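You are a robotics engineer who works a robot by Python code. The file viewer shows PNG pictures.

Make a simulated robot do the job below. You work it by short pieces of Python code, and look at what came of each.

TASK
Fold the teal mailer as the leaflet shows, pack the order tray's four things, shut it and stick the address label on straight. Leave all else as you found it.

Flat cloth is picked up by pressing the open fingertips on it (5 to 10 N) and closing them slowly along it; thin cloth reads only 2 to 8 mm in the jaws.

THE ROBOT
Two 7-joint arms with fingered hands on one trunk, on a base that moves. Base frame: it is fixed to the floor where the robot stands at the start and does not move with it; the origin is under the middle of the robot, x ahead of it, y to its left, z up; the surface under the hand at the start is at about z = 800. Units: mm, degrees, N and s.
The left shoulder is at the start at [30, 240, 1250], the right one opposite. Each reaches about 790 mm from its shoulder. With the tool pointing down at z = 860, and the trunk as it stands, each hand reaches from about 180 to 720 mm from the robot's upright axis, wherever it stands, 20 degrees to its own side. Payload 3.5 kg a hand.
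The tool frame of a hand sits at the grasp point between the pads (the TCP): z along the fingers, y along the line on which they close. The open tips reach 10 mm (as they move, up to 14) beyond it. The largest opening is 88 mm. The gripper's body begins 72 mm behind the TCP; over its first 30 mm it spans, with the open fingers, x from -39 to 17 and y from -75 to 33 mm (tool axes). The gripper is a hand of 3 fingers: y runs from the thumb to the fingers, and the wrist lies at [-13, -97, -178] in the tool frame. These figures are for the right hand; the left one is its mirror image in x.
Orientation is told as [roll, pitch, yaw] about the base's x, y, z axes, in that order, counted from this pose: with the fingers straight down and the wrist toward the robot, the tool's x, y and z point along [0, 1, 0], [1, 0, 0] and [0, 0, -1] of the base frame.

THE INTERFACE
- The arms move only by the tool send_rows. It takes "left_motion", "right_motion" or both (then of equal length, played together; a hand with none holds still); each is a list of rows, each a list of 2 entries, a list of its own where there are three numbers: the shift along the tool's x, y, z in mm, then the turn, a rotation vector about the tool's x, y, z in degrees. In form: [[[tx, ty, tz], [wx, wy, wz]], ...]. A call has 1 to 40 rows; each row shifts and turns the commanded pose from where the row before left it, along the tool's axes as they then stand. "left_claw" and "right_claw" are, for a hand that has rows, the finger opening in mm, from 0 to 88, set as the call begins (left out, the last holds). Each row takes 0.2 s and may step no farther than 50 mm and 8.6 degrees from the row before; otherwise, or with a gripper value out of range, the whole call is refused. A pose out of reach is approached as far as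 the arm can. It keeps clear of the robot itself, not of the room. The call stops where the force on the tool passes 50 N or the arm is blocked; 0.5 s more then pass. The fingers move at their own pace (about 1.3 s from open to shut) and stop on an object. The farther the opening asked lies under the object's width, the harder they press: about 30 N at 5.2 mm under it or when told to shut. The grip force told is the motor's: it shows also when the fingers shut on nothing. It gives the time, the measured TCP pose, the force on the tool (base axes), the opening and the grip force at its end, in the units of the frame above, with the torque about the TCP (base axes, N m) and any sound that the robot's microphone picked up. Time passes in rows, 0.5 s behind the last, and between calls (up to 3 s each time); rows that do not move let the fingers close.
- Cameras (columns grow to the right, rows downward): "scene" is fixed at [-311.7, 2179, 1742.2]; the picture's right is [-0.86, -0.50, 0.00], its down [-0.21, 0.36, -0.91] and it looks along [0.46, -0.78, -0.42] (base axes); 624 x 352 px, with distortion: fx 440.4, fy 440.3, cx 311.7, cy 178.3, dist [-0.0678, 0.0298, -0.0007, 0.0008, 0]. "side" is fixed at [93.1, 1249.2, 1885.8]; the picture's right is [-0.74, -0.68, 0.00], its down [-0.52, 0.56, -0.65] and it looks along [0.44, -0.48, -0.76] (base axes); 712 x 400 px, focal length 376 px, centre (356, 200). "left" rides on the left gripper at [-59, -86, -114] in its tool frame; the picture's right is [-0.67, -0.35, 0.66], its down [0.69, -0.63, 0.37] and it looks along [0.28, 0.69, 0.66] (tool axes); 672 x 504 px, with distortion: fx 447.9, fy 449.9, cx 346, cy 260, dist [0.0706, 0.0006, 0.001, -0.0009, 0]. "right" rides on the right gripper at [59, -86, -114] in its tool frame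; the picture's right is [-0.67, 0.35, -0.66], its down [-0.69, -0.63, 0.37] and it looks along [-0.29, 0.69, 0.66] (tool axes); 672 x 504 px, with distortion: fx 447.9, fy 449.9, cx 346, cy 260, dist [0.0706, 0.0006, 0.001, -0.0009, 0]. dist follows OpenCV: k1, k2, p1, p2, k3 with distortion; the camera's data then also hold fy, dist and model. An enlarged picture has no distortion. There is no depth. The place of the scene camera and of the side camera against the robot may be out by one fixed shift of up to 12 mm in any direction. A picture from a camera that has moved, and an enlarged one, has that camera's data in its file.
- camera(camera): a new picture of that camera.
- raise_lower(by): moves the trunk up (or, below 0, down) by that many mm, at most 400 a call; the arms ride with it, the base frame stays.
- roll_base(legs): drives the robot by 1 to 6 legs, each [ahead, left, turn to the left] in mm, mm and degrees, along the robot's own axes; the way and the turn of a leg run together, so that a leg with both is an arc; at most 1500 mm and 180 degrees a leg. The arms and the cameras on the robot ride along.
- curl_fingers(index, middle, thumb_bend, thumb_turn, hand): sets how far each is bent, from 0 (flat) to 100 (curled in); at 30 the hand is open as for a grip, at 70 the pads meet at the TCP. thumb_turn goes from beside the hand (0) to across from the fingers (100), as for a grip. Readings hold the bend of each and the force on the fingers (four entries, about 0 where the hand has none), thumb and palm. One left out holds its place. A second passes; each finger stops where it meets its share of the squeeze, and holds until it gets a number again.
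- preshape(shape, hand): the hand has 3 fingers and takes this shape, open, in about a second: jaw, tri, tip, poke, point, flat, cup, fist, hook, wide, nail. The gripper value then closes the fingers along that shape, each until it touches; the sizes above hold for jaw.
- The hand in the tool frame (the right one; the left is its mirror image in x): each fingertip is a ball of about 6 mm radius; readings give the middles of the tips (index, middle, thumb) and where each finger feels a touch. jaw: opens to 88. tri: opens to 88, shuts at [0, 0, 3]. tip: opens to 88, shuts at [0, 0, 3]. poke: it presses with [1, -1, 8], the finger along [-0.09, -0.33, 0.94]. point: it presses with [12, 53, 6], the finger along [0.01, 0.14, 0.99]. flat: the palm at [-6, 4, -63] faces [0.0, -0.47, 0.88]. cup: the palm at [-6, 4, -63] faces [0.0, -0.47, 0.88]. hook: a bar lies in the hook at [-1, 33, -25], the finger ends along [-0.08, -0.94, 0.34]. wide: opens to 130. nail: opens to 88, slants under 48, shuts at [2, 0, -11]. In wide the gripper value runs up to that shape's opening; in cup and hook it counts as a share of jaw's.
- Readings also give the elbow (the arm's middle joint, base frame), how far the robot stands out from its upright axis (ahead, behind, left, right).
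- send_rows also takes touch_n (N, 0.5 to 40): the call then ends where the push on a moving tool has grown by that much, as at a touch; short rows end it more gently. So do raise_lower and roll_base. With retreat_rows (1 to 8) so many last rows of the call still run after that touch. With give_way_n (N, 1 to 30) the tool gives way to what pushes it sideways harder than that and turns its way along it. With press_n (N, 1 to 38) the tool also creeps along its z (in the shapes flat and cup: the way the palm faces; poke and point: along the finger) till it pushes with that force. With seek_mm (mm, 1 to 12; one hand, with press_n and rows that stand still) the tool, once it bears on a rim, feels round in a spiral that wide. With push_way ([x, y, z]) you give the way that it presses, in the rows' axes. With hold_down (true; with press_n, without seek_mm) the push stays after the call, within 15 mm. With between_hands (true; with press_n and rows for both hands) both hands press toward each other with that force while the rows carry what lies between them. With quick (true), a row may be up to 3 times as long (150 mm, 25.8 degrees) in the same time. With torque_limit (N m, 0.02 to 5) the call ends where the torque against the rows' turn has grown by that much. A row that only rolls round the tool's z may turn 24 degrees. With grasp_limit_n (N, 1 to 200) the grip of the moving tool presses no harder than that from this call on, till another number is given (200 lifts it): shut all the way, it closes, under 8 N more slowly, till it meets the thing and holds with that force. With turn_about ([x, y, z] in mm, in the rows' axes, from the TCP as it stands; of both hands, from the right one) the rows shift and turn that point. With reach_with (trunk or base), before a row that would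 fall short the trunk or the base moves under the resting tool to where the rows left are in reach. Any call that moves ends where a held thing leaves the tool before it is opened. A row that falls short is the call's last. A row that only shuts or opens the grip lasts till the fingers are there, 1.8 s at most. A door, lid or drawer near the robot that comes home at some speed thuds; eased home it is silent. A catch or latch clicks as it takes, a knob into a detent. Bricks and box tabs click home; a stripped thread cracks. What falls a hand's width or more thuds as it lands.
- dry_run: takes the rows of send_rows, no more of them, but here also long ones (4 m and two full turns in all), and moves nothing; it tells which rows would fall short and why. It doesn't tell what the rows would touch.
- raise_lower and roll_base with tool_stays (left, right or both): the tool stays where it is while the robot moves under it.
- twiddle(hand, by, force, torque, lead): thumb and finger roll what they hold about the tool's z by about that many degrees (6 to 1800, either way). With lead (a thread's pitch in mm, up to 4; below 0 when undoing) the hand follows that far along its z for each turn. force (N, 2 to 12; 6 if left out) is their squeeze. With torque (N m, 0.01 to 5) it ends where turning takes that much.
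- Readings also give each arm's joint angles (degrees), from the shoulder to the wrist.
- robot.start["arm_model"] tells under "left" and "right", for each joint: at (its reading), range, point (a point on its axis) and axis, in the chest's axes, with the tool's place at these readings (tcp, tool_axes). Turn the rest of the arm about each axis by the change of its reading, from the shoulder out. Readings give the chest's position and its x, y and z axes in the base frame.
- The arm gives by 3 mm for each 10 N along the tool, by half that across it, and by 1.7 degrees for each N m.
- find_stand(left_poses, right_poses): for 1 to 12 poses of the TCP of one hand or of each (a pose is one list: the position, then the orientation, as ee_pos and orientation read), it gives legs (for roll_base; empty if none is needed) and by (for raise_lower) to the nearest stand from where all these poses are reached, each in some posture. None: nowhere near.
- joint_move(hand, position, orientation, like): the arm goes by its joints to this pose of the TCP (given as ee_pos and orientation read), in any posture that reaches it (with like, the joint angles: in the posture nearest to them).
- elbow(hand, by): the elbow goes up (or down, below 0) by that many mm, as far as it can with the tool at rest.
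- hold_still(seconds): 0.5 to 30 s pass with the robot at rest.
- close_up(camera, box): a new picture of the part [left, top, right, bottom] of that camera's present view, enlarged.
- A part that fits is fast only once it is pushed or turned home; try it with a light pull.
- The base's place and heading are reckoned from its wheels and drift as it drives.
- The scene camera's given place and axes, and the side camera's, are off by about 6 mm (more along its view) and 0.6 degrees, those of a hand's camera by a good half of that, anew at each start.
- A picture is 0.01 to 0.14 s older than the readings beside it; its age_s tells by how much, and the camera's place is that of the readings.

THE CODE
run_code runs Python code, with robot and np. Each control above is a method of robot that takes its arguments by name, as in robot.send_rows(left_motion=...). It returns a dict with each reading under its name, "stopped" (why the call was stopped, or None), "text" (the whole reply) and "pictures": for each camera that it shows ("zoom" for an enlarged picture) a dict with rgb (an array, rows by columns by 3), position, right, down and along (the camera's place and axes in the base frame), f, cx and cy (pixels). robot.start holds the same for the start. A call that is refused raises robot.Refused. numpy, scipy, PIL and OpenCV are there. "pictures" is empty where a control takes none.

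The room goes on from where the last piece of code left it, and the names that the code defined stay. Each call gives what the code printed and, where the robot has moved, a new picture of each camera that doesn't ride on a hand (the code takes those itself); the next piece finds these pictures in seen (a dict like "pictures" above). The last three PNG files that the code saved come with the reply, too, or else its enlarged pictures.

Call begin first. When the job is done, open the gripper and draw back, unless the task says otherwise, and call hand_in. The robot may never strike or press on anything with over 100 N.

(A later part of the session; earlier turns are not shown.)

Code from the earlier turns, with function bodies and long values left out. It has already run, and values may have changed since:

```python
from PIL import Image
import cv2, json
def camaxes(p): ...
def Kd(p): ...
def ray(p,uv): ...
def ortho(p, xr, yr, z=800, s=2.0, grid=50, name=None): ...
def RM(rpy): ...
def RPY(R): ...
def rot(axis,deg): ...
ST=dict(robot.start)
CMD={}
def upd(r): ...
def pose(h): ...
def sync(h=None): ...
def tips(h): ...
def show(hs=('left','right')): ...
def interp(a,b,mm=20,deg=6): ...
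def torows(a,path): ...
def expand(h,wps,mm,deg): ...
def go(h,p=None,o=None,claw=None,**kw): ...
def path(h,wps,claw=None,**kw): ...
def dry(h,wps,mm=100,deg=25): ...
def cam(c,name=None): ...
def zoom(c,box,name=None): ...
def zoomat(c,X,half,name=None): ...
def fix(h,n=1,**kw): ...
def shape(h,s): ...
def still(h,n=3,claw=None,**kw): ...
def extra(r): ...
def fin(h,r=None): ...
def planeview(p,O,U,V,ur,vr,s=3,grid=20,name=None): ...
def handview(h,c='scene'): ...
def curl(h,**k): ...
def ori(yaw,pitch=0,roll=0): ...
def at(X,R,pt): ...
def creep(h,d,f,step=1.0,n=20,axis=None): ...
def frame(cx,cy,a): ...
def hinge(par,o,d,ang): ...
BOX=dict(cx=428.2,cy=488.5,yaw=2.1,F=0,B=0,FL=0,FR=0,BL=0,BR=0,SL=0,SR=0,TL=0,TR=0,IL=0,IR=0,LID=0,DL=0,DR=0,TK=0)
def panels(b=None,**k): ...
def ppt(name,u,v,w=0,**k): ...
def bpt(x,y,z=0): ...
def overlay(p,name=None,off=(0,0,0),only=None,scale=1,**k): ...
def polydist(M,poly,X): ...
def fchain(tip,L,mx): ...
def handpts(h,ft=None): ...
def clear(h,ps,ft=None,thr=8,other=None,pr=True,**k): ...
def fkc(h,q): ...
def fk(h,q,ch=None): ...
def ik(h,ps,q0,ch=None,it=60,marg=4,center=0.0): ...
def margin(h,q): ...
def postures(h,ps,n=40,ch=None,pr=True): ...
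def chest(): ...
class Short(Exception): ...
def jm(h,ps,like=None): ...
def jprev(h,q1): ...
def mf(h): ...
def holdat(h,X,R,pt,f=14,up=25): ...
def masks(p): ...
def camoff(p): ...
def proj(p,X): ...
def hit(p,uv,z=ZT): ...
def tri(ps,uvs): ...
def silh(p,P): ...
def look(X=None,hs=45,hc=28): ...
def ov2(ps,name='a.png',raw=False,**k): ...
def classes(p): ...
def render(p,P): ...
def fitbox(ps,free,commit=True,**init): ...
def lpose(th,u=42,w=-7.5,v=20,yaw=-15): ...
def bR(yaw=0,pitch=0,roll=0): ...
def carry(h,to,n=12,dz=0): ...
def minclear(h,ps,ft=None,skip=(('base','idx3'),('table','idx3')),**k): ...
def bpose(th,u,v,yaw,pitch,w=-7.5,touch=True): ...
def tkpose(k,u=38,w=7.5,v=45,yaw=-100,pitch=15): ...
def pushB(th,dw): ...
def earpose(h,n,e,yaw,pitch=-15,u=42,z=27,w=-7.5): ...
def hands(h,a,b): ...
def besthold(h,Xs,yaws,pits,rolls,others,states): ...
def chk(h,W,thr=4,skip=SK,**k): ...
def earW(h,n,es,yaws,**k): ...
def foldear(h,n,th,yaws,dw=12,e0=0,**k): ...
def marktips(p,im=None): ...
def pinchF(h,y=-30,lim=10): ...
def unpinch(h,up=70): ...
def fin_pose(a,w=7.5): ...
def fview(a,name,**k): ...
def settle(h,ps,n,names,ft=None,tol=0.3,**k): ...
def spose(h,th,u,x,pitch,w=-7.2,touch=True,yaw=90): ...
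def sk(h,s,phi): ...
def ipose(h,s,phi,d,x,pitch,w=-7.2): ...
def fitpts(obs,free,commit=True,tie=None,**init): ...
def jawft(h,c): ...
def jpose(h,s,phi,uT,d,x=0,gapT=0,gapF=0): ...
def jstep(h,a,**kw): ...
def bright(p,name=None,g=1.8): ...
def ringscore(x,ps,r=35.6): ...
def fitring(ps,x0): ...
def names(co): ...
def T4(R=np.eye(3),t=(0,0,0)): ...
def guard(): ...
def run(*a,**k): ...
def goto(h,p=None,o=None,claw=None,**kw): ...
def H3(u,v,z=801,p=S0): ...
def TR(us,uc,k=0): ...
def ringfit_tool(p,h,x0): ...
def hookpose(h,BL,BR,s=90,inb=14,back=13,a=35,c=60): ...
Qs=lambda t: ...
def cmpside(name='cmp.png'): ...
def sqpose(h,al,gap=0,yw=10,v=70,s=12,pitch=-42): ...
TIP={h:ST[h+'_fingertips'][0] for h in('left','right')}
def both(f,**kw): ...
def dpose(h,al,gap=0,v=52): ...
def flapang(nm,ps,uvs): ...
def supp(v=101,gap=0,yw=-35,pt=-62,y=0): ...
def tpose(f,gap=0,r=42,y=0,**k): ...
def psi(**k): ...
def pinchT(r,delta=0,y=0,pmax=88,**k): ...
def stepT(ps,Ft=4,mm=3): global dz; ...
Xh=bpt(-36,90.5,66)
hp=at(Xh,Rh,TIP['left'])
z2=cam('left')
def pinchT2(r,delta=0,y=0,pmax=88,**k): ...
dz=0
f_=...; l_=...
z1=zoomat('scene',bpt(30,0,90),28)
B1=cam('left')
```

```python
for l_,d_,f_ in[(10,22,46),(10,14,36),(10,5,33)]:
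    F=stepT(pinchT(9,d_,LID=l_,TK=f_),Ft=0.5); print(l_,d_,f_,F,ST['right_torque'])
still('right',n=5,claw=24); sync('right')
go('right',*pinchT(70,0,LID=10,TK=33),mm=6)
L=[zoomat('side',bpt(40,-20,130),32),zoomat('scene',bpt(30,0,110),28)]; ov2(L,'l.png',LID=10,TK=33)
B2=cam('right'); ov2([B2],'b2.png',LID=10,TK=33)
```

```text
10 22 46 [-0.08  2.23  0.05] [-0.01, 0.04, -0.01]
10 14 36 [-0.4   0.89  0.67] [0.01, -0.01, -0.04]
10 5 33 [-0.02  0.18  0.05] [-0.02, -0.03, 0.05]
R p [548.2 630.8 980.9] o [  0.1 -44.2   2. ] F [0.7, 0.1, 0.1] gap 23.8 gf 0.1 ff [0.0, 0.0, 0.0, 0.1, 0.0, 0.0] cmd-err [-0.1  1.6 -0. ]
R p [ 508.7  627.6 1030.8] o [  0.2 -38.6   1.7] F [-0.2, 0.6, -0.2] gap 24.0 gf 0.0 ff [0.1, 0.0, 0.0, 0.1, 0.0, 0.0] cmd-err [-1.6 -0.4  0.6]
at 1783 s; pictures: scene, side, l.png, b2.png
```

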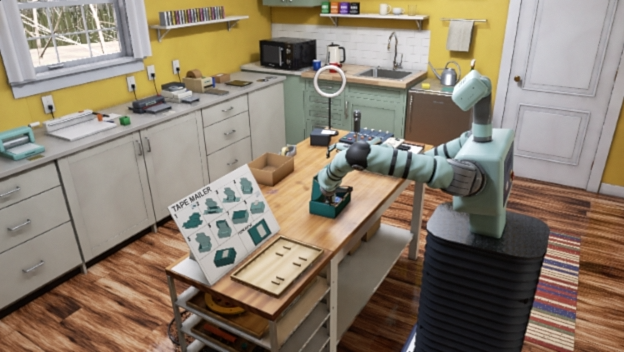

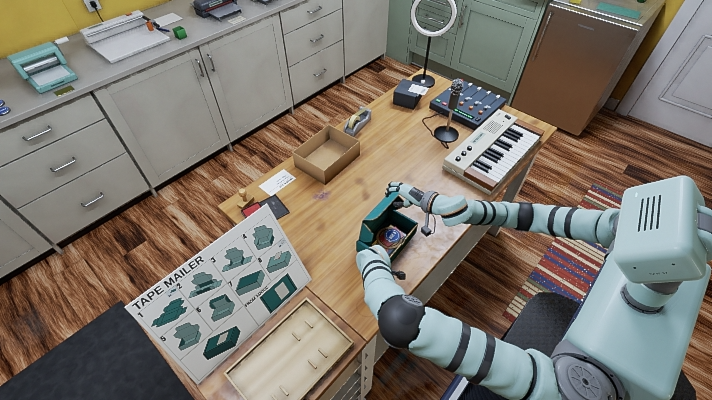

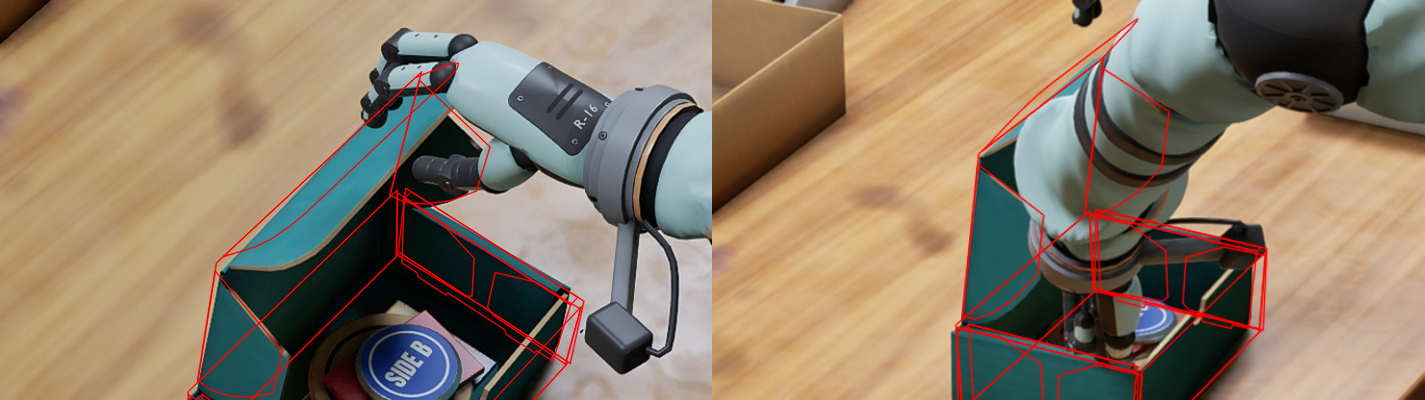

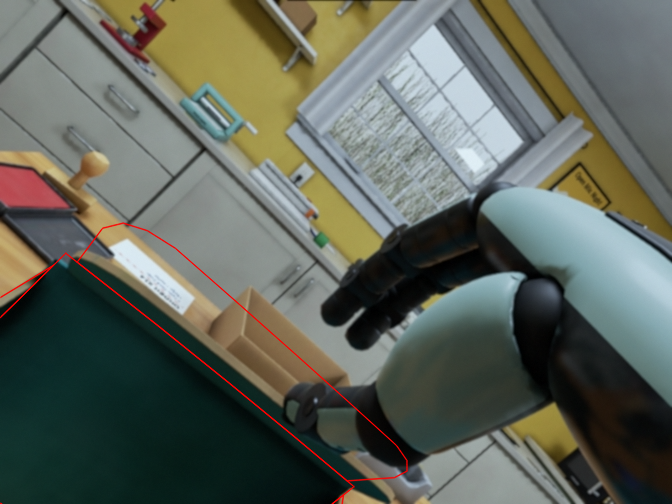

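```python
print(np.round(ppt('TK',52,57,0),1),np.round(ppt('LID',114,83,0),1))
L=[zoomat('side',bpt(10,0,90),45),zoomat('scene',bpt(20,0,80),32)]
b_=fitbox(L,['cx','cy','yaw'],commit=False,LID=10,TK=48)
def sheet(p,vals,key,**k):
    return np.hstack([overlay(p,**{**k,key:v},only=['TK','LID','F','TR','SL'])[0:400,100:560] for v in vals])
Lz=zoomat('side',bpt(40,-10,130),30)
Image.fromarray(sheet(Lz,[42,48,54],'TK',cx=b_['cx'],cy=b_['cy'],yaw=b_['yaw'],LID=11)).save('l.png')
```

```text
[ 489.   684.4 1006.5] [517.1 711.3 963.3]
{'cx': 505.2, 'cy': 631.6, 'yaw': 6.5} cost -17.0 best -39.5
at 1783 s; pictures: l.png
```

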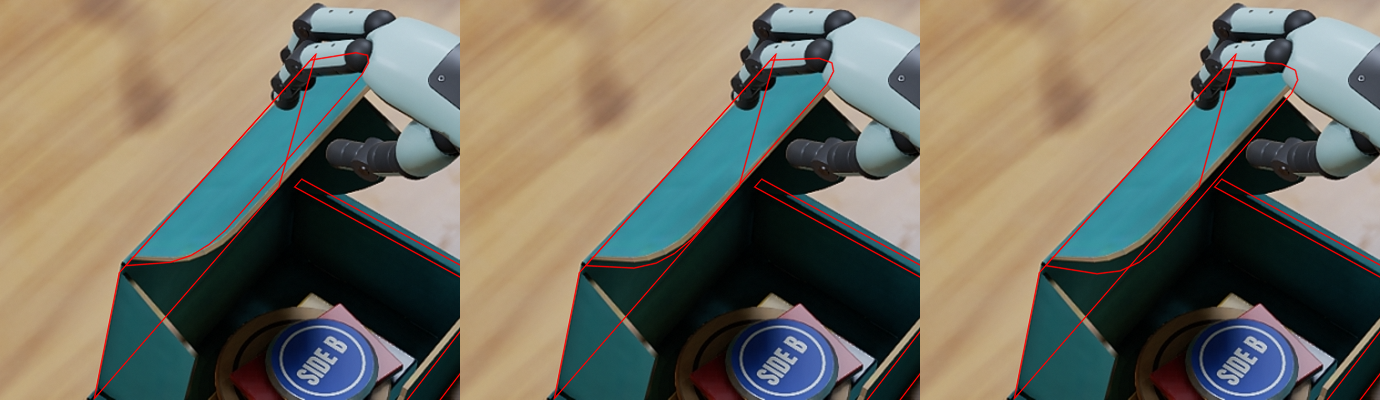

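```python
BOX.update(cx=505.2,cy=630.3,yaw=5.5,LID=11,TK=46)
for l_,f_ in[(11,46),(13,70),(14,91)]: clear('right',pinchT(42,0,LID=l_,TK=f_),thr=6,other=pose('left'),LID=l_,TK=f_)
goto('right',*pinchT(68),claw=24,mm=6); goto('right',*pinchT(42),mm=4,touch_n=2.5)
still('right',n=7,claw=0,grasp_limit_n=15); print(mf('right'),ST['right_fingertips'],ST['left_force'])
W=[pinchT(42,0,LID=l_,TK=f_) for l_,f_ in[(12,52),(13,60),(14,70),(14,80),(14,91)]]
path('right',W,mm=4,deg=4,touch_n=12); print(ST['right_torque'],ST['left_force'],ST['right_finger_gap'])
L=[zoomat('side',bpt(40,-20,130),32),zoomat('scene',bpt(30,0,110),28)]; ov2(L,'l.png',LID=14,TK=91)
path('right',[pinchT(42,0,LID=13,TK=80),pinchT(42,0,LID=12,TK=72)],mm=4,deg=4); print(ST['right_torque'])
still('right',n=5,claw=24); sync('right')
go('right',*pinchT(75,0,LID=12,TK=72),mm=6)
Lz=zoomat('side',bpt(40,-10,130),30)
Image.fromarray(sheet(Lz,[64,70,76],'TK',LID=12)).save('l2.png')
```

```text
[]
[]
[]
R p [ 499.1  631.9 1016.2] o [ -0.3 -52.8   6. ] F [-0.6, -0.5, 0.2] gap 24.0 gf 0.0 ff [0.1, 0.0, 0.0, 0.0, 0.0, 0.0] cmd-err [0.4 2.2 0.2]
R p [517.1 631.2 998.3] o [ -0.2 -52.9   5.9] F [0.2, -0.8, 0.7] gap 24.0 gf 0.0 ff [0.0, 0.0, 0.0, 0.0, 0.0, 0.1] cmd-err [-2.2 -0.5 -1.9]
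R p [518.  632.3 999.6] o [ -0.3 -52.9   6. ] F [0.3, 0.3, -0.2] gap 0.5 gf 15.5 ff [7.1, 5.6, 0.1, 0.0, 13.4, 0.0] cmd-err [-1.3  0.6 -0.6]
[ 0.18 -0.02 -0.01] [[3.9, 3.8, 1.6], [-8.6, 4.5, 2.8], [-0.5, -6.5, 2.0]] [0.3, 0.0, 11.4]
R p [504.  630.8 964.4] o [  6.8 -88.1  -1.2] F [-1.9, -1.3, 4.5] gap 0.8 gf 14.8 ff [9.3, 9.7, 0.1, 0.0, 13.6, 0.1] cmd-err [-1.1  0.5 -0. ]
[-0.04, -0.05, -0.03] [0.6, 0.0, 10.5] 0.8
R p [508.6 631.9 980.3] o [  0.  -79.7   5.5] F [-0.6, 2.6, 1.7] gap 0.4 gf 15.2 ff [7.5, 6.6, 0.0, 0.1, 13.0, 0.1] cmd-err [-0.4  1.2 -0.5]
[-0.06, 0.01, 0.03]
R p [509.2 630.1 980.7] o [  0.6 -79.6   4.9] F [0.5, -0.3, 0.0] gap 24.8 gf 0.0 ff [0.1, 0.0, 0.0, 0.0, 0.1, 0.0] cmd-err [ 0.2 -0.6 -0.1]
R p [475.4 627.3 986.2] o [  0.6 -79.6   4.9] F [-0.1, 0.5, -0.2] gap 24.8 gf 0.0 ff [0.0, 0.0, 0.0, 0.1, 0.0, 0.0] cmd-err [-1.2 -0.3 -0.4]
at 1799 s; pictures: scene, side, l.png, l2.png
```

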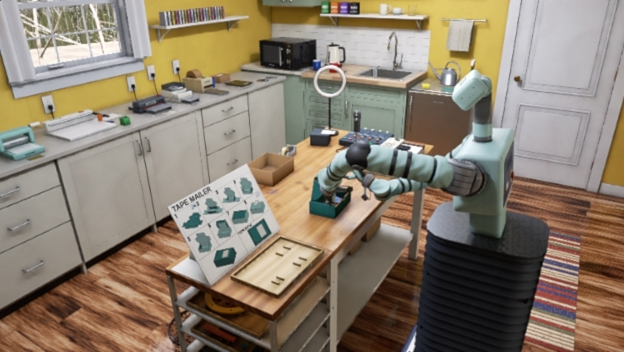

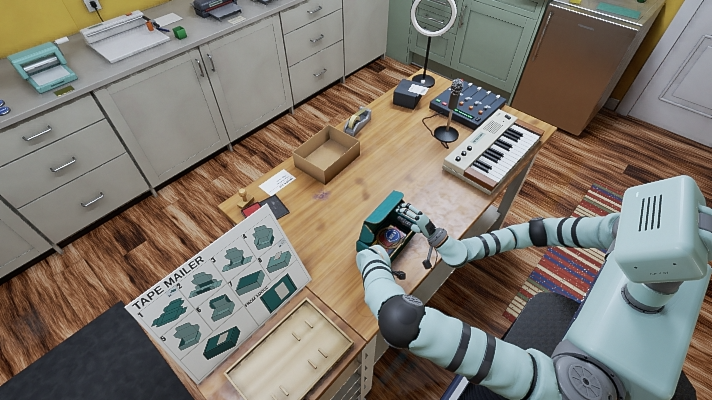

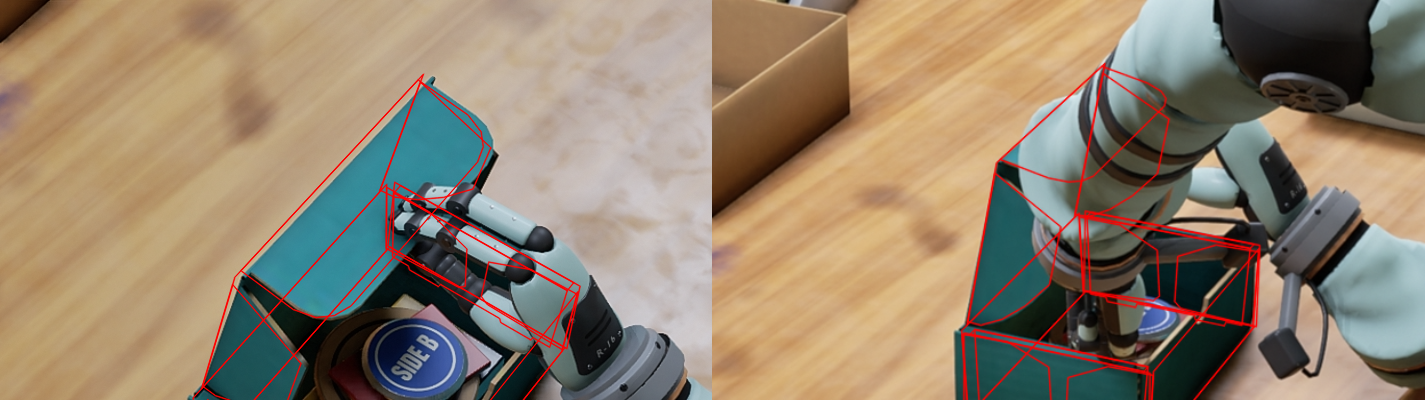

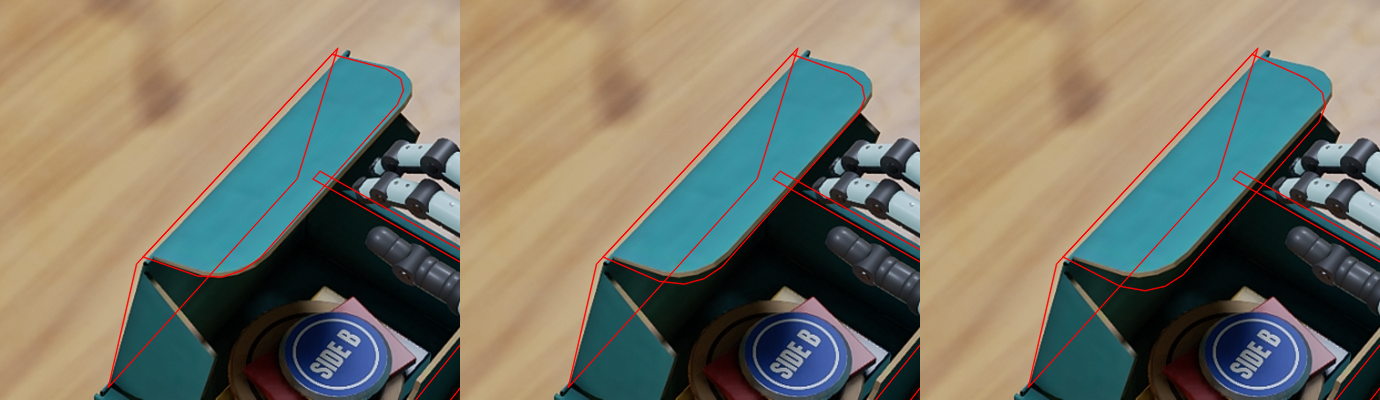

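```python
BOX.update(LID=15,TK=60)
go('right',(400,560,990),bR(20,-50),mm=15,quiet=True)
sync('left'); go('left',CMD['left'][0]+[0,3,25],mm=4,quiet=True); go('left',CMD['left'][0]+[-40,70,25],mm=12)
Rv=bR(75,5); cpos=bpt(-52,-150,230); pv=(cpos-Rv@[59,-86,-114],Rv); clear('right',pv,thr=25); dry('right',[pv])
goto('right',*pv,claw=70,mm=15); print(ST['right_joint angles'])
B2=cam('right','b2.png'); z1=zoomat('right',bpt(-20,0,20),110,'z1.png')
L=look(bpt(10,0,80),45,30); b_=fitbox(L,['cx','cy','yaw','LID'],commit=True); ov2(L,'l.png')
```

```text
L p [404.4 842.3 914.2] o [  0.2   4.7 -53.4] F [-0.5, 0.0, -0.3] gap 0.0 gf 0.1 ff [0.1, 0.0, 0.1, 0.0, 0.0, 0.0] cmd-err [-1.6  2.3 -6.5]
[('LID', 'mid1', -7.6), ('DR', 'mid3', -0.5), ('TK', 'palm', -8.1)]
dry: right hand would fall short: row 4 (row 4: the arm is stretched; short by 6.0 mm and 3.0 degrees; the last pose is in reach with the trunk moved by -150.0 mm; with reach_with the robot looks for a place from which the rows are in reach)
right fingertips at the last pose, as now bent (base frame): [[536.0, 560.0, 904.0], [550.0, 558.0, 905.0], [536.0, 524.0, 909.0]]
Traceback (most recent call last):
  File "code139", line 12, in goto
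    sync(h); r=go(h,p,o,claw=claw,quiet=True,**kw)
               ~~^^^^^^^^^^^^^^^^^^^^^^^^^^^^^^^^^
  File "code6", line 65, in go
    return run(**{h:[(p,o)],h[0]+'c':claw},**kw)
  File "code139", line 9, in run
    guard(); return _run0(*a,**k)
                    ~~~~~^^^^^^^^
  File "code28", line 16, in run
    if 'fall short' in t: raise Short('dry: '+t[:500])
                          ^^^^^^^^^^^^^^^^^^^^^^^^^^^^
Short: dry: right hand would fall short: row 13 (row 13: the arm is stretched; short by 6.0 mm and 3.0 degrees; the last pose is in reach with the trunk moved by -150.0 mm; with reach_with the robot looks for a place from which the rows are in reach)
right fingertips at the last pose, as now bent (base frame): [[535.0, 560.0, 906.0], [548.0, 557.0, 906.0], [534.0, 524.0, 910.0]]
at 1806 s; pictures: scene, side
```

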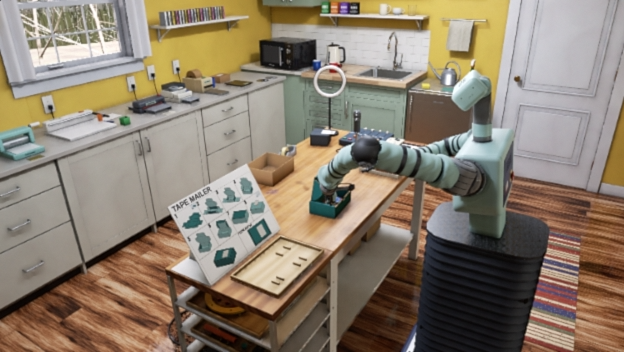

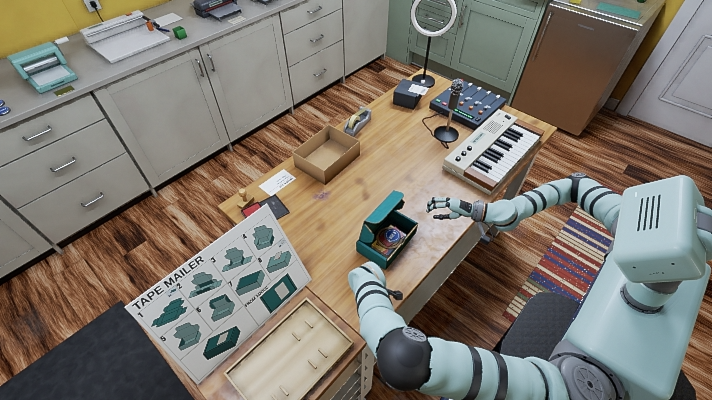

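```python
def safe(h,wps,thr=4,skip=(),**k):
    sync(h); P=expand(h,wps,10,5); bad=[]
    for ps in P:
        bad+=[b for b in clear(h,ps,thr=thr,pr=False,other=pose('left' if h=='right' else 'right'),**k) if (b[0]!='hand' or b[2]<8) and (b[0],b[1]) not in skip and b[0] not in skip]
    assert not bad, sorted(bad,key=lambda b:b[2])[:5]
def sgo(h,p,o=None,skip=(),thr=4,**kw):
    safe(h,[(p,o)],thr,skip); return goto(h,p,o,**kw)
sgo('left',(330,900,960),ori(-20,-10),mm=15)
jm('left',(np.array([330,900,960.]),ori(-20,-10)),like=[30,60,-10,120,80,-80,40])
L=look(bpt(10,0,80),45,30); b_=fitbox(L,['cx','cy','yaw','LID'],commit=True); ov2(L,'l.png')
z1=zoomat('side',bpt(-10,0,30),20,'z1.png')
a_=ortho(z1,(420,580),(520,740),z=827,s=4,grid=10)
for z_,col in((827,(255,255,0)),):
    P_=np.array([bpt(-59.3,-86,0),bpt(-59.3,86,0)]); cv2.line(a_,*[(int((740-X[1])*4),int((580-X[0])*4)) for X in P_],col,1)
Image.fromarray(a_).save('o5.png')
```

```text
L p [331.9 900.6 960.5] o [  0.1 -10.  -20. ] F [1.0, 0.0, 0.3] gap 0.0 gf 0.0 ff [0.0, 0.1, 0.0, 0.0, 0.0, 0.0] cmd-err [1.9 0.6 0.5]
L p [330.2 898.6 959.8] o [  0.   -9.8 -20.1] F [-0.5, 0.4, -0.5] gap 0.0 gf 0.1 ff [0.1, 0.0, 0.1, 0.0, 0.0, 0.1] cmd-err [0. 0. 0.]
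[24.0, 65.2, -10.9, 131.6, 74.3, -81.7, 55.8]
{'cx': 509.1, 'cy': 630.5, 'yaw': 6.6, 'LID': 15.9} cost -28.3 best -59.2
at 1814 s; pictures: scene, side, l.png, z1.png, o5.png
```

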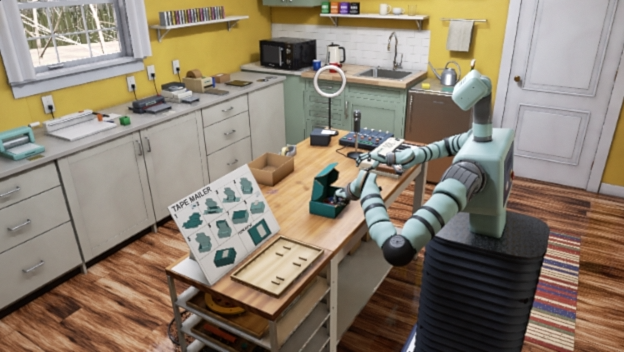

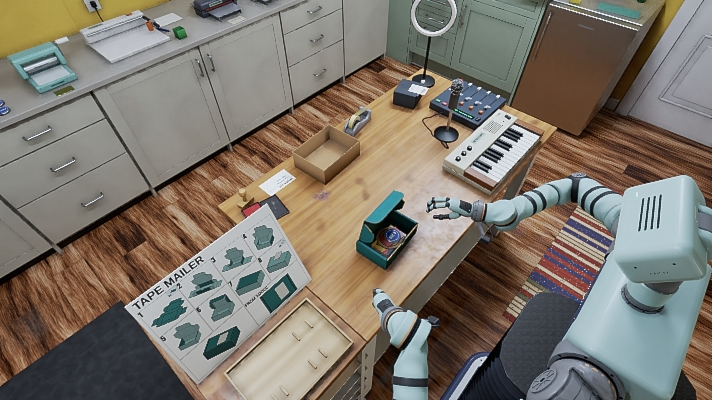

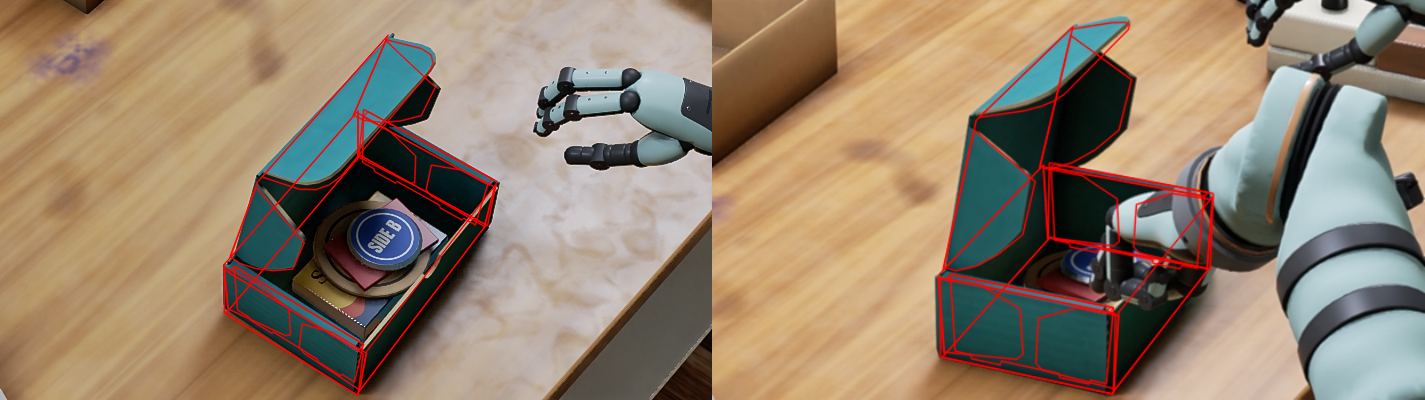

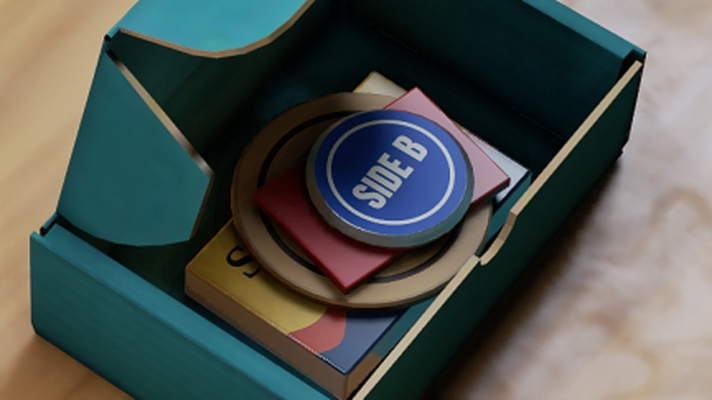

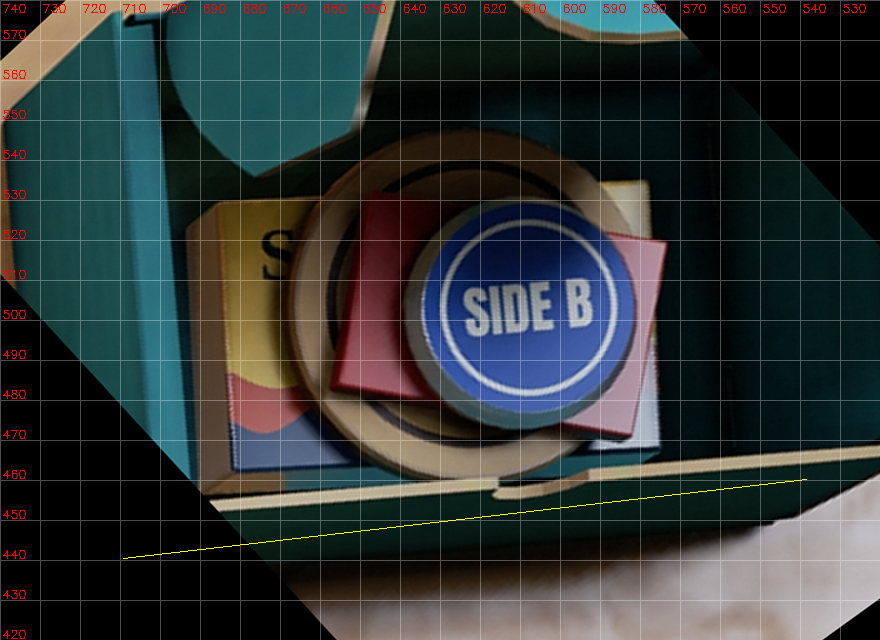

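```python
BOX.update(cx=508.5,cy=630.5,yaw=5.2,LID=15.9,TK=57)
from scipy.optimize import brentq
def closepose(l,f,r=38,c=56,y=20,tg=0,fg=0):
    d=c+12; a=np.radians(f)
    tv=114+r*np.cos(a)+(7+tg)*np.sin(a); tw=r*np.sin(a)-(7+tg)*np.cos(a)
    fw=-7-fg; fv=tv-np.sqrt(d*d-(tw-fw)**2)
    T=ppt('LID',tv,y,tw,LID=l); F=ppt('LID',fv,y,fw,LID=l)
    yt=(F-T)/d; xt=rot([0,0,1],BOX['yaw'])@np.array([0,1.,0]); R=np.stack([xt,yt,np.cross(xt,yt)],1)
    return ((T+F)/2-R@np.array([0,0,3.]),R)
q=np.array(ST['right_joint angles']); hp=at(bpt(-36,91,66),bR(-58,3),TIP['left'])
qL,e=ik('left',hp,np.array(ST['left_joint angles'])); print('hold',np.round(qL),e,np.round(fk('left',qL,None)[2][3]))
for l_,f_,r_ in[(16,57,38),(22,85,38),(40,86,38),(60,86,38),(66,96,38),(71,96,34),(76,93,28)]:
    ps=closepose(l_,f_,r_); q,e=ik('right',ps,q)
    tip=ppt('TK',52,0,-0.9,LID=l_,TK=f_); tb=rot([0,0,1],-BOX['yaw'])@(tip-bpt(0,0,0))
    print(l_,f_,'tuck tip',np.round(tb[[0,2]],1),'pitch',round(RPY(ps[1])[1]),clear('right',ps,ft=jawft('right',56),thr=6,pr=False,other=hp,LID=l_,TK=f_),np.round(q),round(e,1))
print('wall top inner',np.round(rot([0,0,1],-BOX['yaw'])@(ppt('F',58,0,0.9)-bpt(0,0,0)),1))
```

```text
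hold [ 56.  39. -39.  84.  89. -80.  11.] 0.03573587349093637 [ 173. 1017. 1011.]
16 57 tuck tip [ -7.9 190.1] pitch 47 [('LID', 'idx3', 0.0), ('TK', 'th3', 0.4)] [  94.   10.  -41.   26.   94. -121.   66.] 96.4
22 85 tuck tip [-22.2 156.7] pitch 32 [('LID', 'idx3', 0.0), ('TK', 'th3', 0.4)] [  91.    6.  -29.   26.   72. -109.   60.] 45.0
40 86 tuck tip [-47.8 124.7] pitch 13 [('LID', 'idx3', -0.0), ('TK', 'th3', 0.4)] [  80.    8.  -33.   49.   65. -104.   67.] 0.0
60 86 tuck tip [-63.6  82.6] pitch -7 [('LID', 'idx3', 0.0), ('TK', 'th3', 0.4)] [ 63.  15. -41.  80.  46. -96.  78.] 0.3
66 96 tuck tip [-57.4  64.9] pitch -14 [('LID', 'idx3', 0.0), ('TK', 'th3', 0.3)] [ 60.  17. -45.  84.  36. -89.  81.] 0.0
71 96 tuck tip [-57.5  54.3] pitch -14 [('LID', 'idx3', 0.0), ('TK', 'th3', 0.3)] [ 59.  17. -46.  84.  34. -88.  81.] 0.1
76 93 tuck tip [-59.3  44.5] pitch -13 [('F', 'th3', 4.0), ('LID', 'idx3', 0.0), ('TK', 'th3', 0.2)] [ 59.  17. -45.  83.  35. -88.  81.] 0.1
wall top inner [-60.4  -0.   59. ]
at 1814 s; pictures: none, as the robot has not moved
```

```python
Xh=bpt(-36,91,66); Rh=bR(-58,3); hp=at(Xh,Rh,TIP['left'])
sgo('left',hp[0]+[-10,25,35],hp[1],mm=12); sgo('left',hp[0]+[0,0,9],hp[1],mm=8,thr=3); print(ST['left_joint angles'])
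go('left',hp[0]+[0,0,-6],hp[1],mm=1.5,touch_n=4); print(np.round(tips('left')[0],1),np.round(Xh,1))
go('left',CMD['left'][0]+[0,1.5,-7],mm=1.0); still('left'); print(mf('left'),np.round(tips('left')[0],1))
def lidpush(l,gap=0,f=57,r=14,y=15):
    R=bR(0,-np.interp(l,[16,62],[0,-0]) -np.interp(l,[16,62],[0,20]))
    return at(ppt('TK',r,y,-(7.5+gap),LID=l,TK=f),R,[0,0,3])
still('right',n=5,claw=0,grasp_limit_n=6,quiet=True)
ps=lidpush(15.9,gap=10)
sgo('right',ps[0]+[-60,-20,30],ps[1],mm=12); sgo('right',*ps,mm=8); print(ST['right_joint angles'])
L=look(bpt(10,0,80),45,30); ov2(L,'l.png')
```

```text
L p [433.8 793.3 906. ] o [  0.2   3.  -52.7] F [0.3, 1.1, -0.1] gap 0.0 gf 0.1 ff [0.0, 0.0, 0.1, 0.0, 0.0, 0.0] cmd-err [1.2 0.4 1.6]
L p [442.4 769.  877.8] o [  0.    3.  -52.8] F [-1.1, 0.6, -0.7] gap 0.0 gf 0.1 ff [0.0, 0.1, 0.0, 0.1, 0.0, 0.0] cmd-err [-0.2  1.1 -0.6]
[55.2, 37.9, -35.9, 85.8, 87.5, -83.0, 12.6]
L p [442.1 768.  868.4] o [ -0.1   3.  -52.8] F [-0.9, 0.4, 1.2] gap 80.7 gf 0.0 ff [1.3, 0.0, 0.1, 0.1, 0.0, 0.1] cmd-err [0. 0. 0.]
STOPPED stopped in row 9 (left hand): the force on the tool changed by as much as was asked; the commanded pose now lies on the row's line, as far along as the tool got
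[462.9 720.2 865.7] [464.4 717.9 867. ]
L p [443.1 768.4 866.8] o [ -0.2   1.6 -53. ] F [-3.2, 1.7, 11.8] gap 0.0 gf 0.0 ff [11.2, 0.1, 0.0, 0.0, 0.1, 0.1] cmd-err [ 1.  -1.1  5.4]
L p [443.  768.4 866.6] o [ -0.2   1.6 -53.2] F [-3.7, 1.9, 12.1] gap 0.0 gf 0.1 ff [11.5, 0.1, 0.0, 0.0, 0.0, 0.1] cmd-err [ 0.9 -1.1  5.2]
[-2.51  1.05 11.63] [465.  719.7 865.5]
R p [ 478.8  626.5 1023.4] o [-0.4  0.   5.3] F [0.3, -0.4, 0.3] gap 0.0 gf 5.8 ff [0.0, 0.1, 0.0, 0.0, 0.1, 0.0] cmd-err [-1.9 -2.  -2.5]
R p [540.6 648.7 995.2] o [-0.4  0.1  4.8] F [1.2, 0.0, 0.1] gap 0.0 gf 5.8 ff [0.1, 0.1, 0.0, 0.0, 0.0, 0.0] cmd-err [-0.1  0.2 -0.7]
[89.7, 19.9, -55.3, 56.0, 73.1, -88.1, 72.9]
at 1834 s; pictures: scene, side, l.png
```

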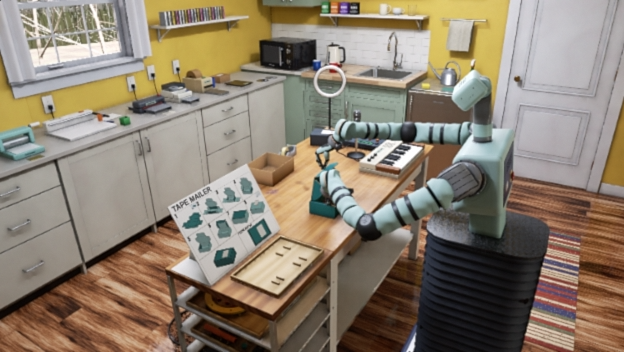

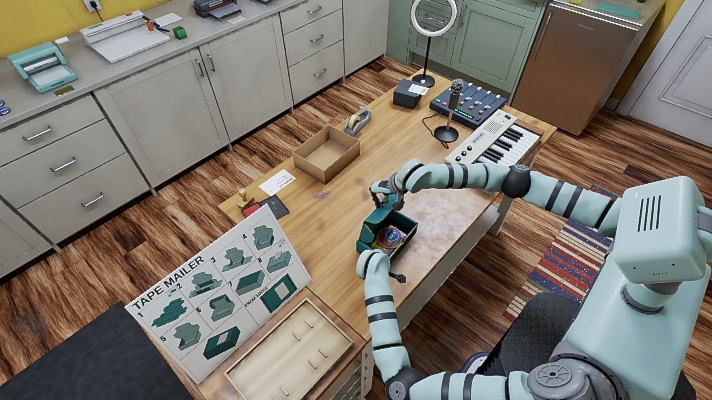

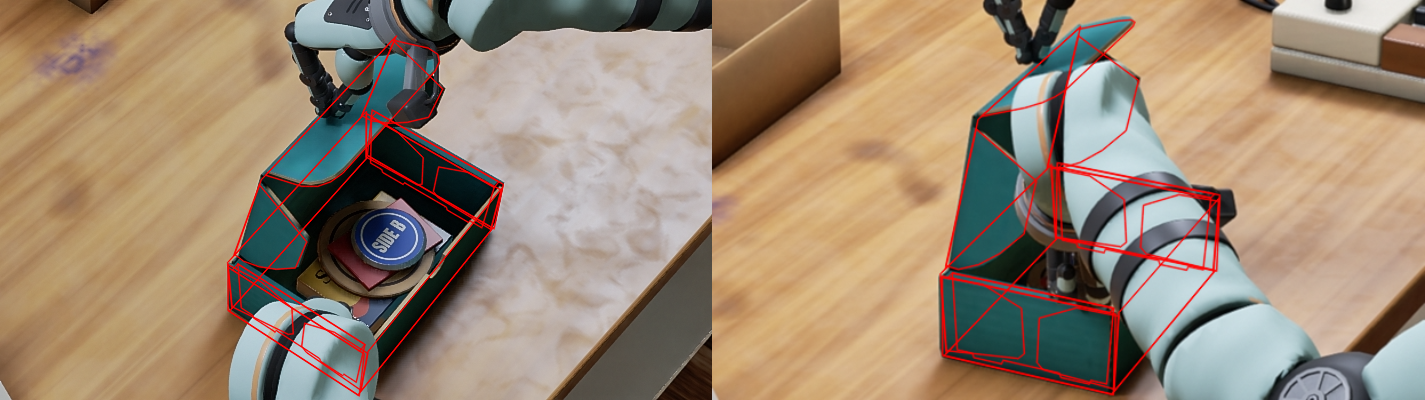

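```python
for l_ in(16,22,28,35,42):
    go('right',*lidpush(l_),mm=3,touch_n=6,quiet=True); print(l_,ST['right_force'],ST['right_finger forces'],ST['stopped'])
    if ST['stopped']: break
L=look(bpt(10,0,80),40,26); ov2(L,'l.png',raw=True)
B2=cam('right'); ov2([B2],'b2.png',raw=True)
```

```text
16 [0.6, 0.3, 1.9] [0.1, 0.0, 0.1, 0.0, 0.0, 0.1] None
22 [0.3, 0.7, 1.6] [0.0, 0.0, 0.1, 0.0, 0.1, 0.0] None
28 [-0.3, 0.4, 1.3] [0.0, 0.0, 0.0, 0.0, 0.0, 0.1] None
35 [0.1, -0.5, 2.3] [0.0, 0.0, 0.1, 0.0, 0.0, 0.0] None
42 [0.0, 0.1, 4.5] [0.1, 0.0, 0.0, 0.1, 0.0, 0.0] None
at 1842 s; pictures: scene, side, l.png, b2.png
```

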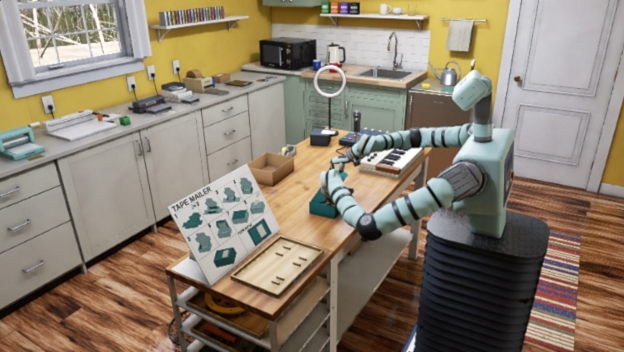

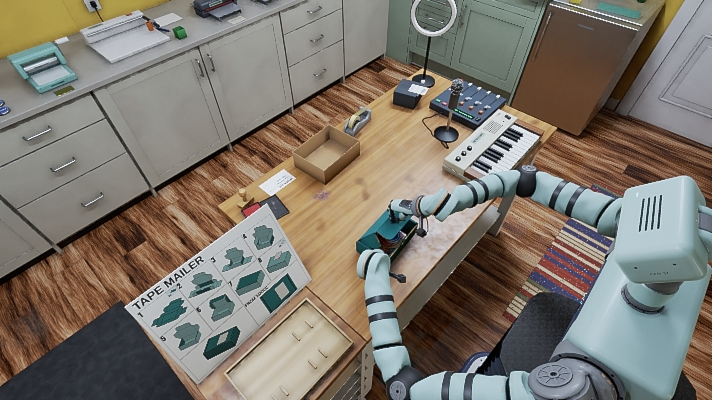

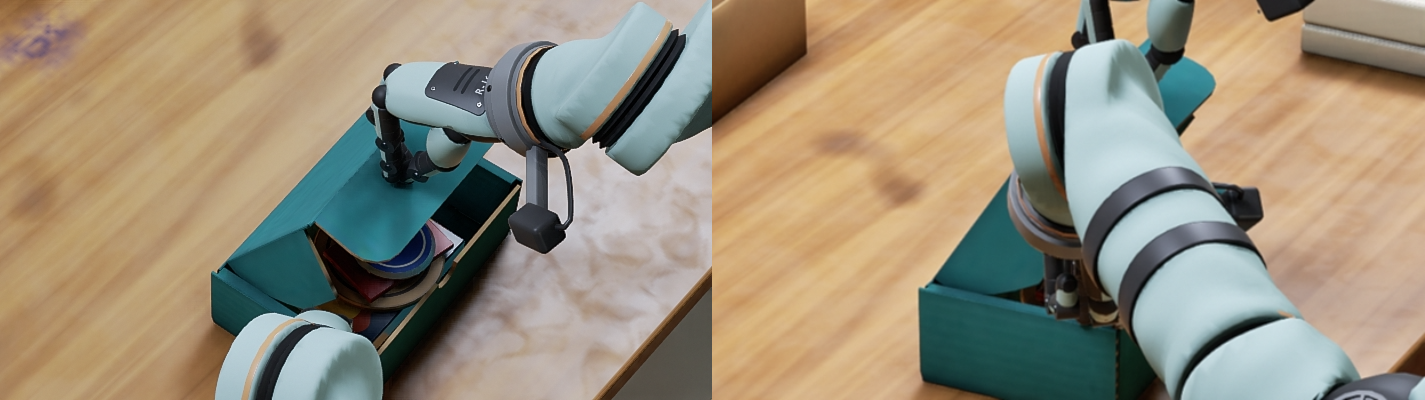

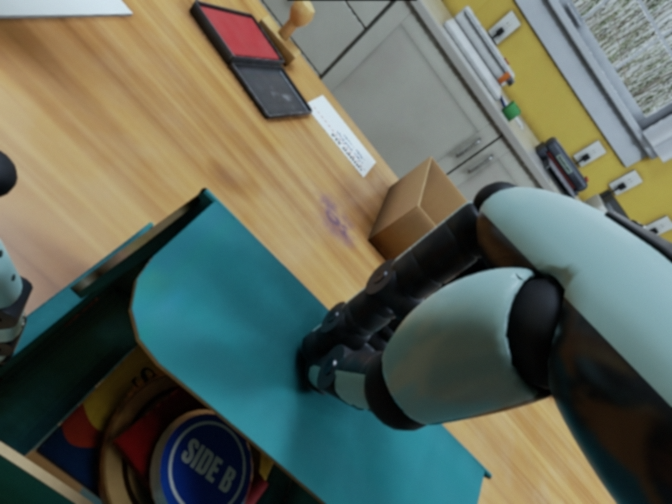

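```python
still('right'); print(mf('right'),ST['right_torque'])
z1=zoomat('side',bpt(30,85,65),17); z2=zoomat('scene',bpt(30,85,65),15); z3=zoomat('right',bpt(25,88,62),70); z4=cam('left')
Image.fromarray(np.hstack([bright(z1),cv2.resize(bright(z2),(712,400))]).astype(np.uint8)).save('l.png')
Image.fromarray(np.hstack([bright(z3),bright(z4)[:504]]).astype(np.uint8) if z3['rgb'].shape[0]==504 else np.hstack([cv2.resize(bright(z3),(672,504)),bright(z4)]).astype(np.uint8)).save('b12.png')
```

```text
R p [484.2 644.8 960.3] o [  0.1 -11.    4.9] F [-0.1, -0.5, 4.1] gap 0.0 gf 5.9 ff [0.0, 0.0, 0.0, 0.0, 0.0, 0.1] cmd-err [-1.5  1.3  1.1]
[ 0.25 -1.04  4.75] [0.05, -0.01, -0.01]
at 1843 s; pictures: scene, side, l.png, b12.png
```

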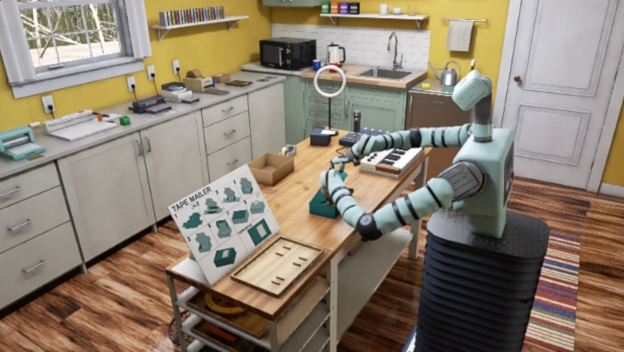

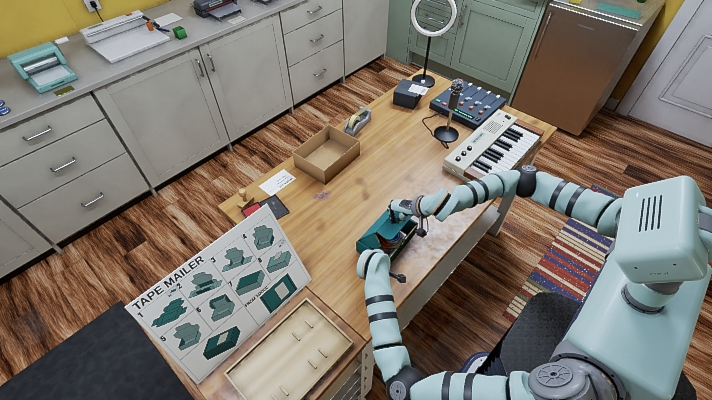

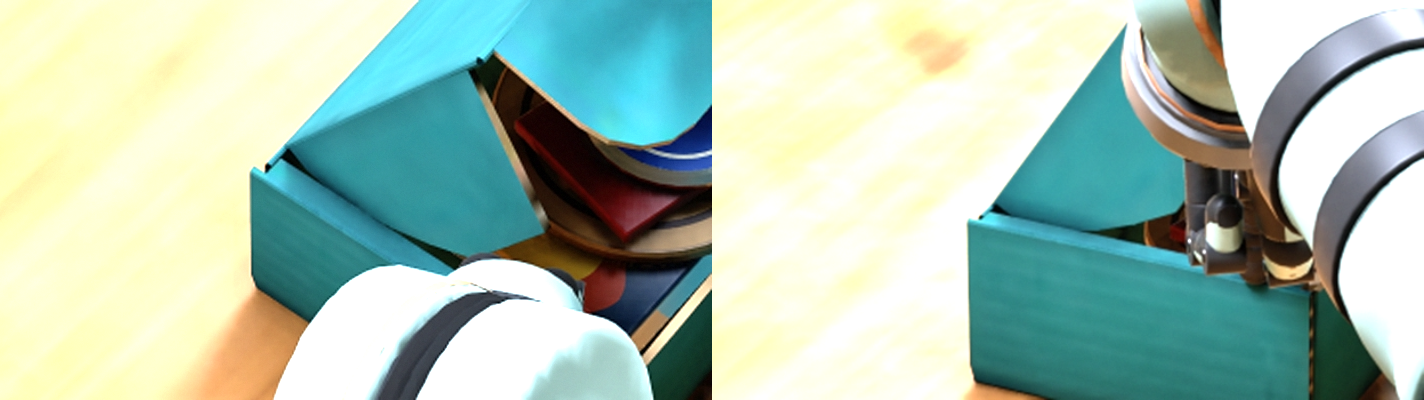

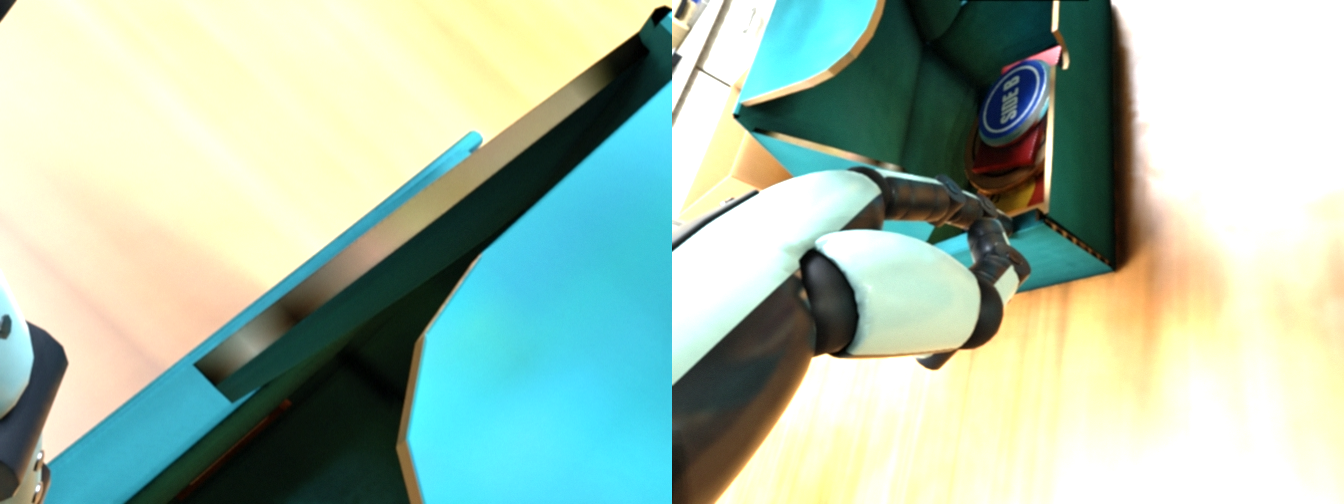

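```python
z3=zoom('left',[160,0,400,180]); 
Image.fromarray(np.clip(np.asarray(z3['rgb']).astype(float)*3,0,255).astype(np.uint8)).save('b1.png')
Lz=zoomat('side',bpt(10,0,90),36)
Image.fromarray(np.hstack([overlay(Lz,LID=l_,TK=t_,only=['LID','TK','DL','F','SL','B'])[:,120:580] for l_,t_ in((38,62),(41,60),(44,58))])).save('l.png')
```

```text
at 1843 s; pictures: b1.png, l.png
```

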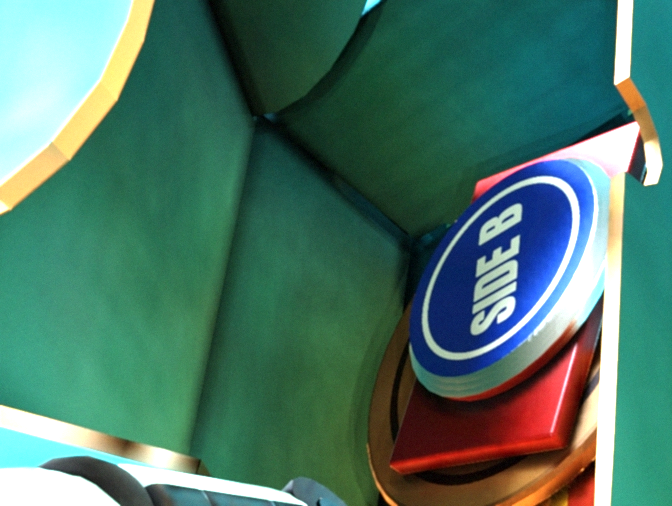

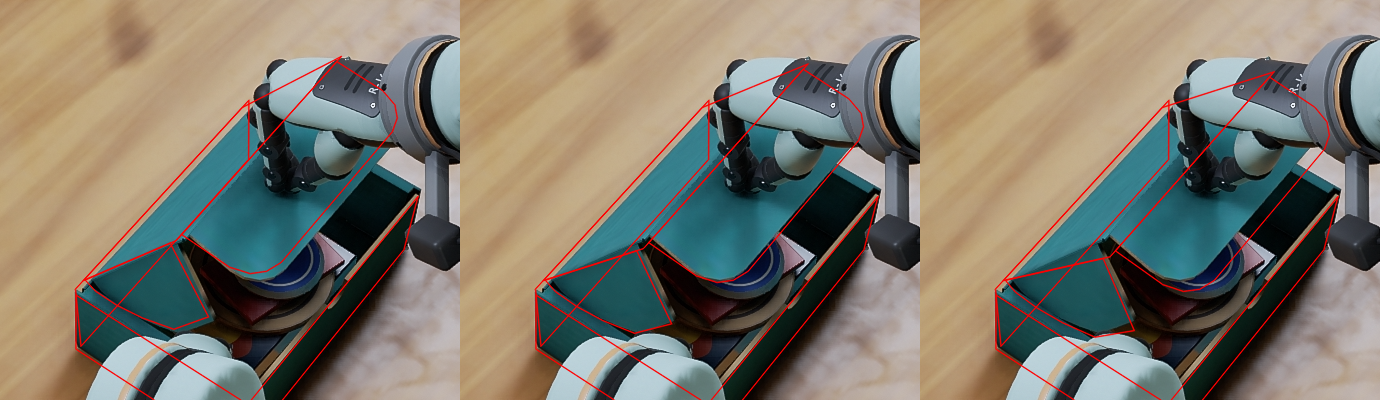

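```python
for l_ in(45,48,51,54):
    go('right',*lidpush(l_),mm=1.5,touch_n=4,quiet=True); still('right',n=2,quiet=True); print(l_,mf('right'),ST['stopped'],ST['left_force'])
    if mf('right')[2]>7.5: break
Lz=zoomat('side',bpt(10,0,80),36)
Image.fromarray(np.hstack([overlay(Lz,LID=a_,TK=t_,B=89,only=['LID','TK','DL','F','SL','B'])[:,120:580] for a_,t_ in((38,80),(44,70),(50,60))])).save('l.png')
z1=zoomat('side',bpt(20,85,65),17); z2=zoomat('scene',bpt(30,85,65),15); ov2([z1,z2],'z1.png',raw=True)
```

```text
45 [-0.51  0.88  4.52] None [-0.6, -0.5, 9.2]
48 [-0.44  0.19  4.13] None [-0.1, 0.5, 8.4]
51 [-0.52  0.04  3.47] None [-1.4, 0.5, 10.8]
54 [-0.55 -0.24  2.35] None [-0.2, 0.2, 10.5]
at 1851 s; pictures: scene, side, l.png, z1.png
```

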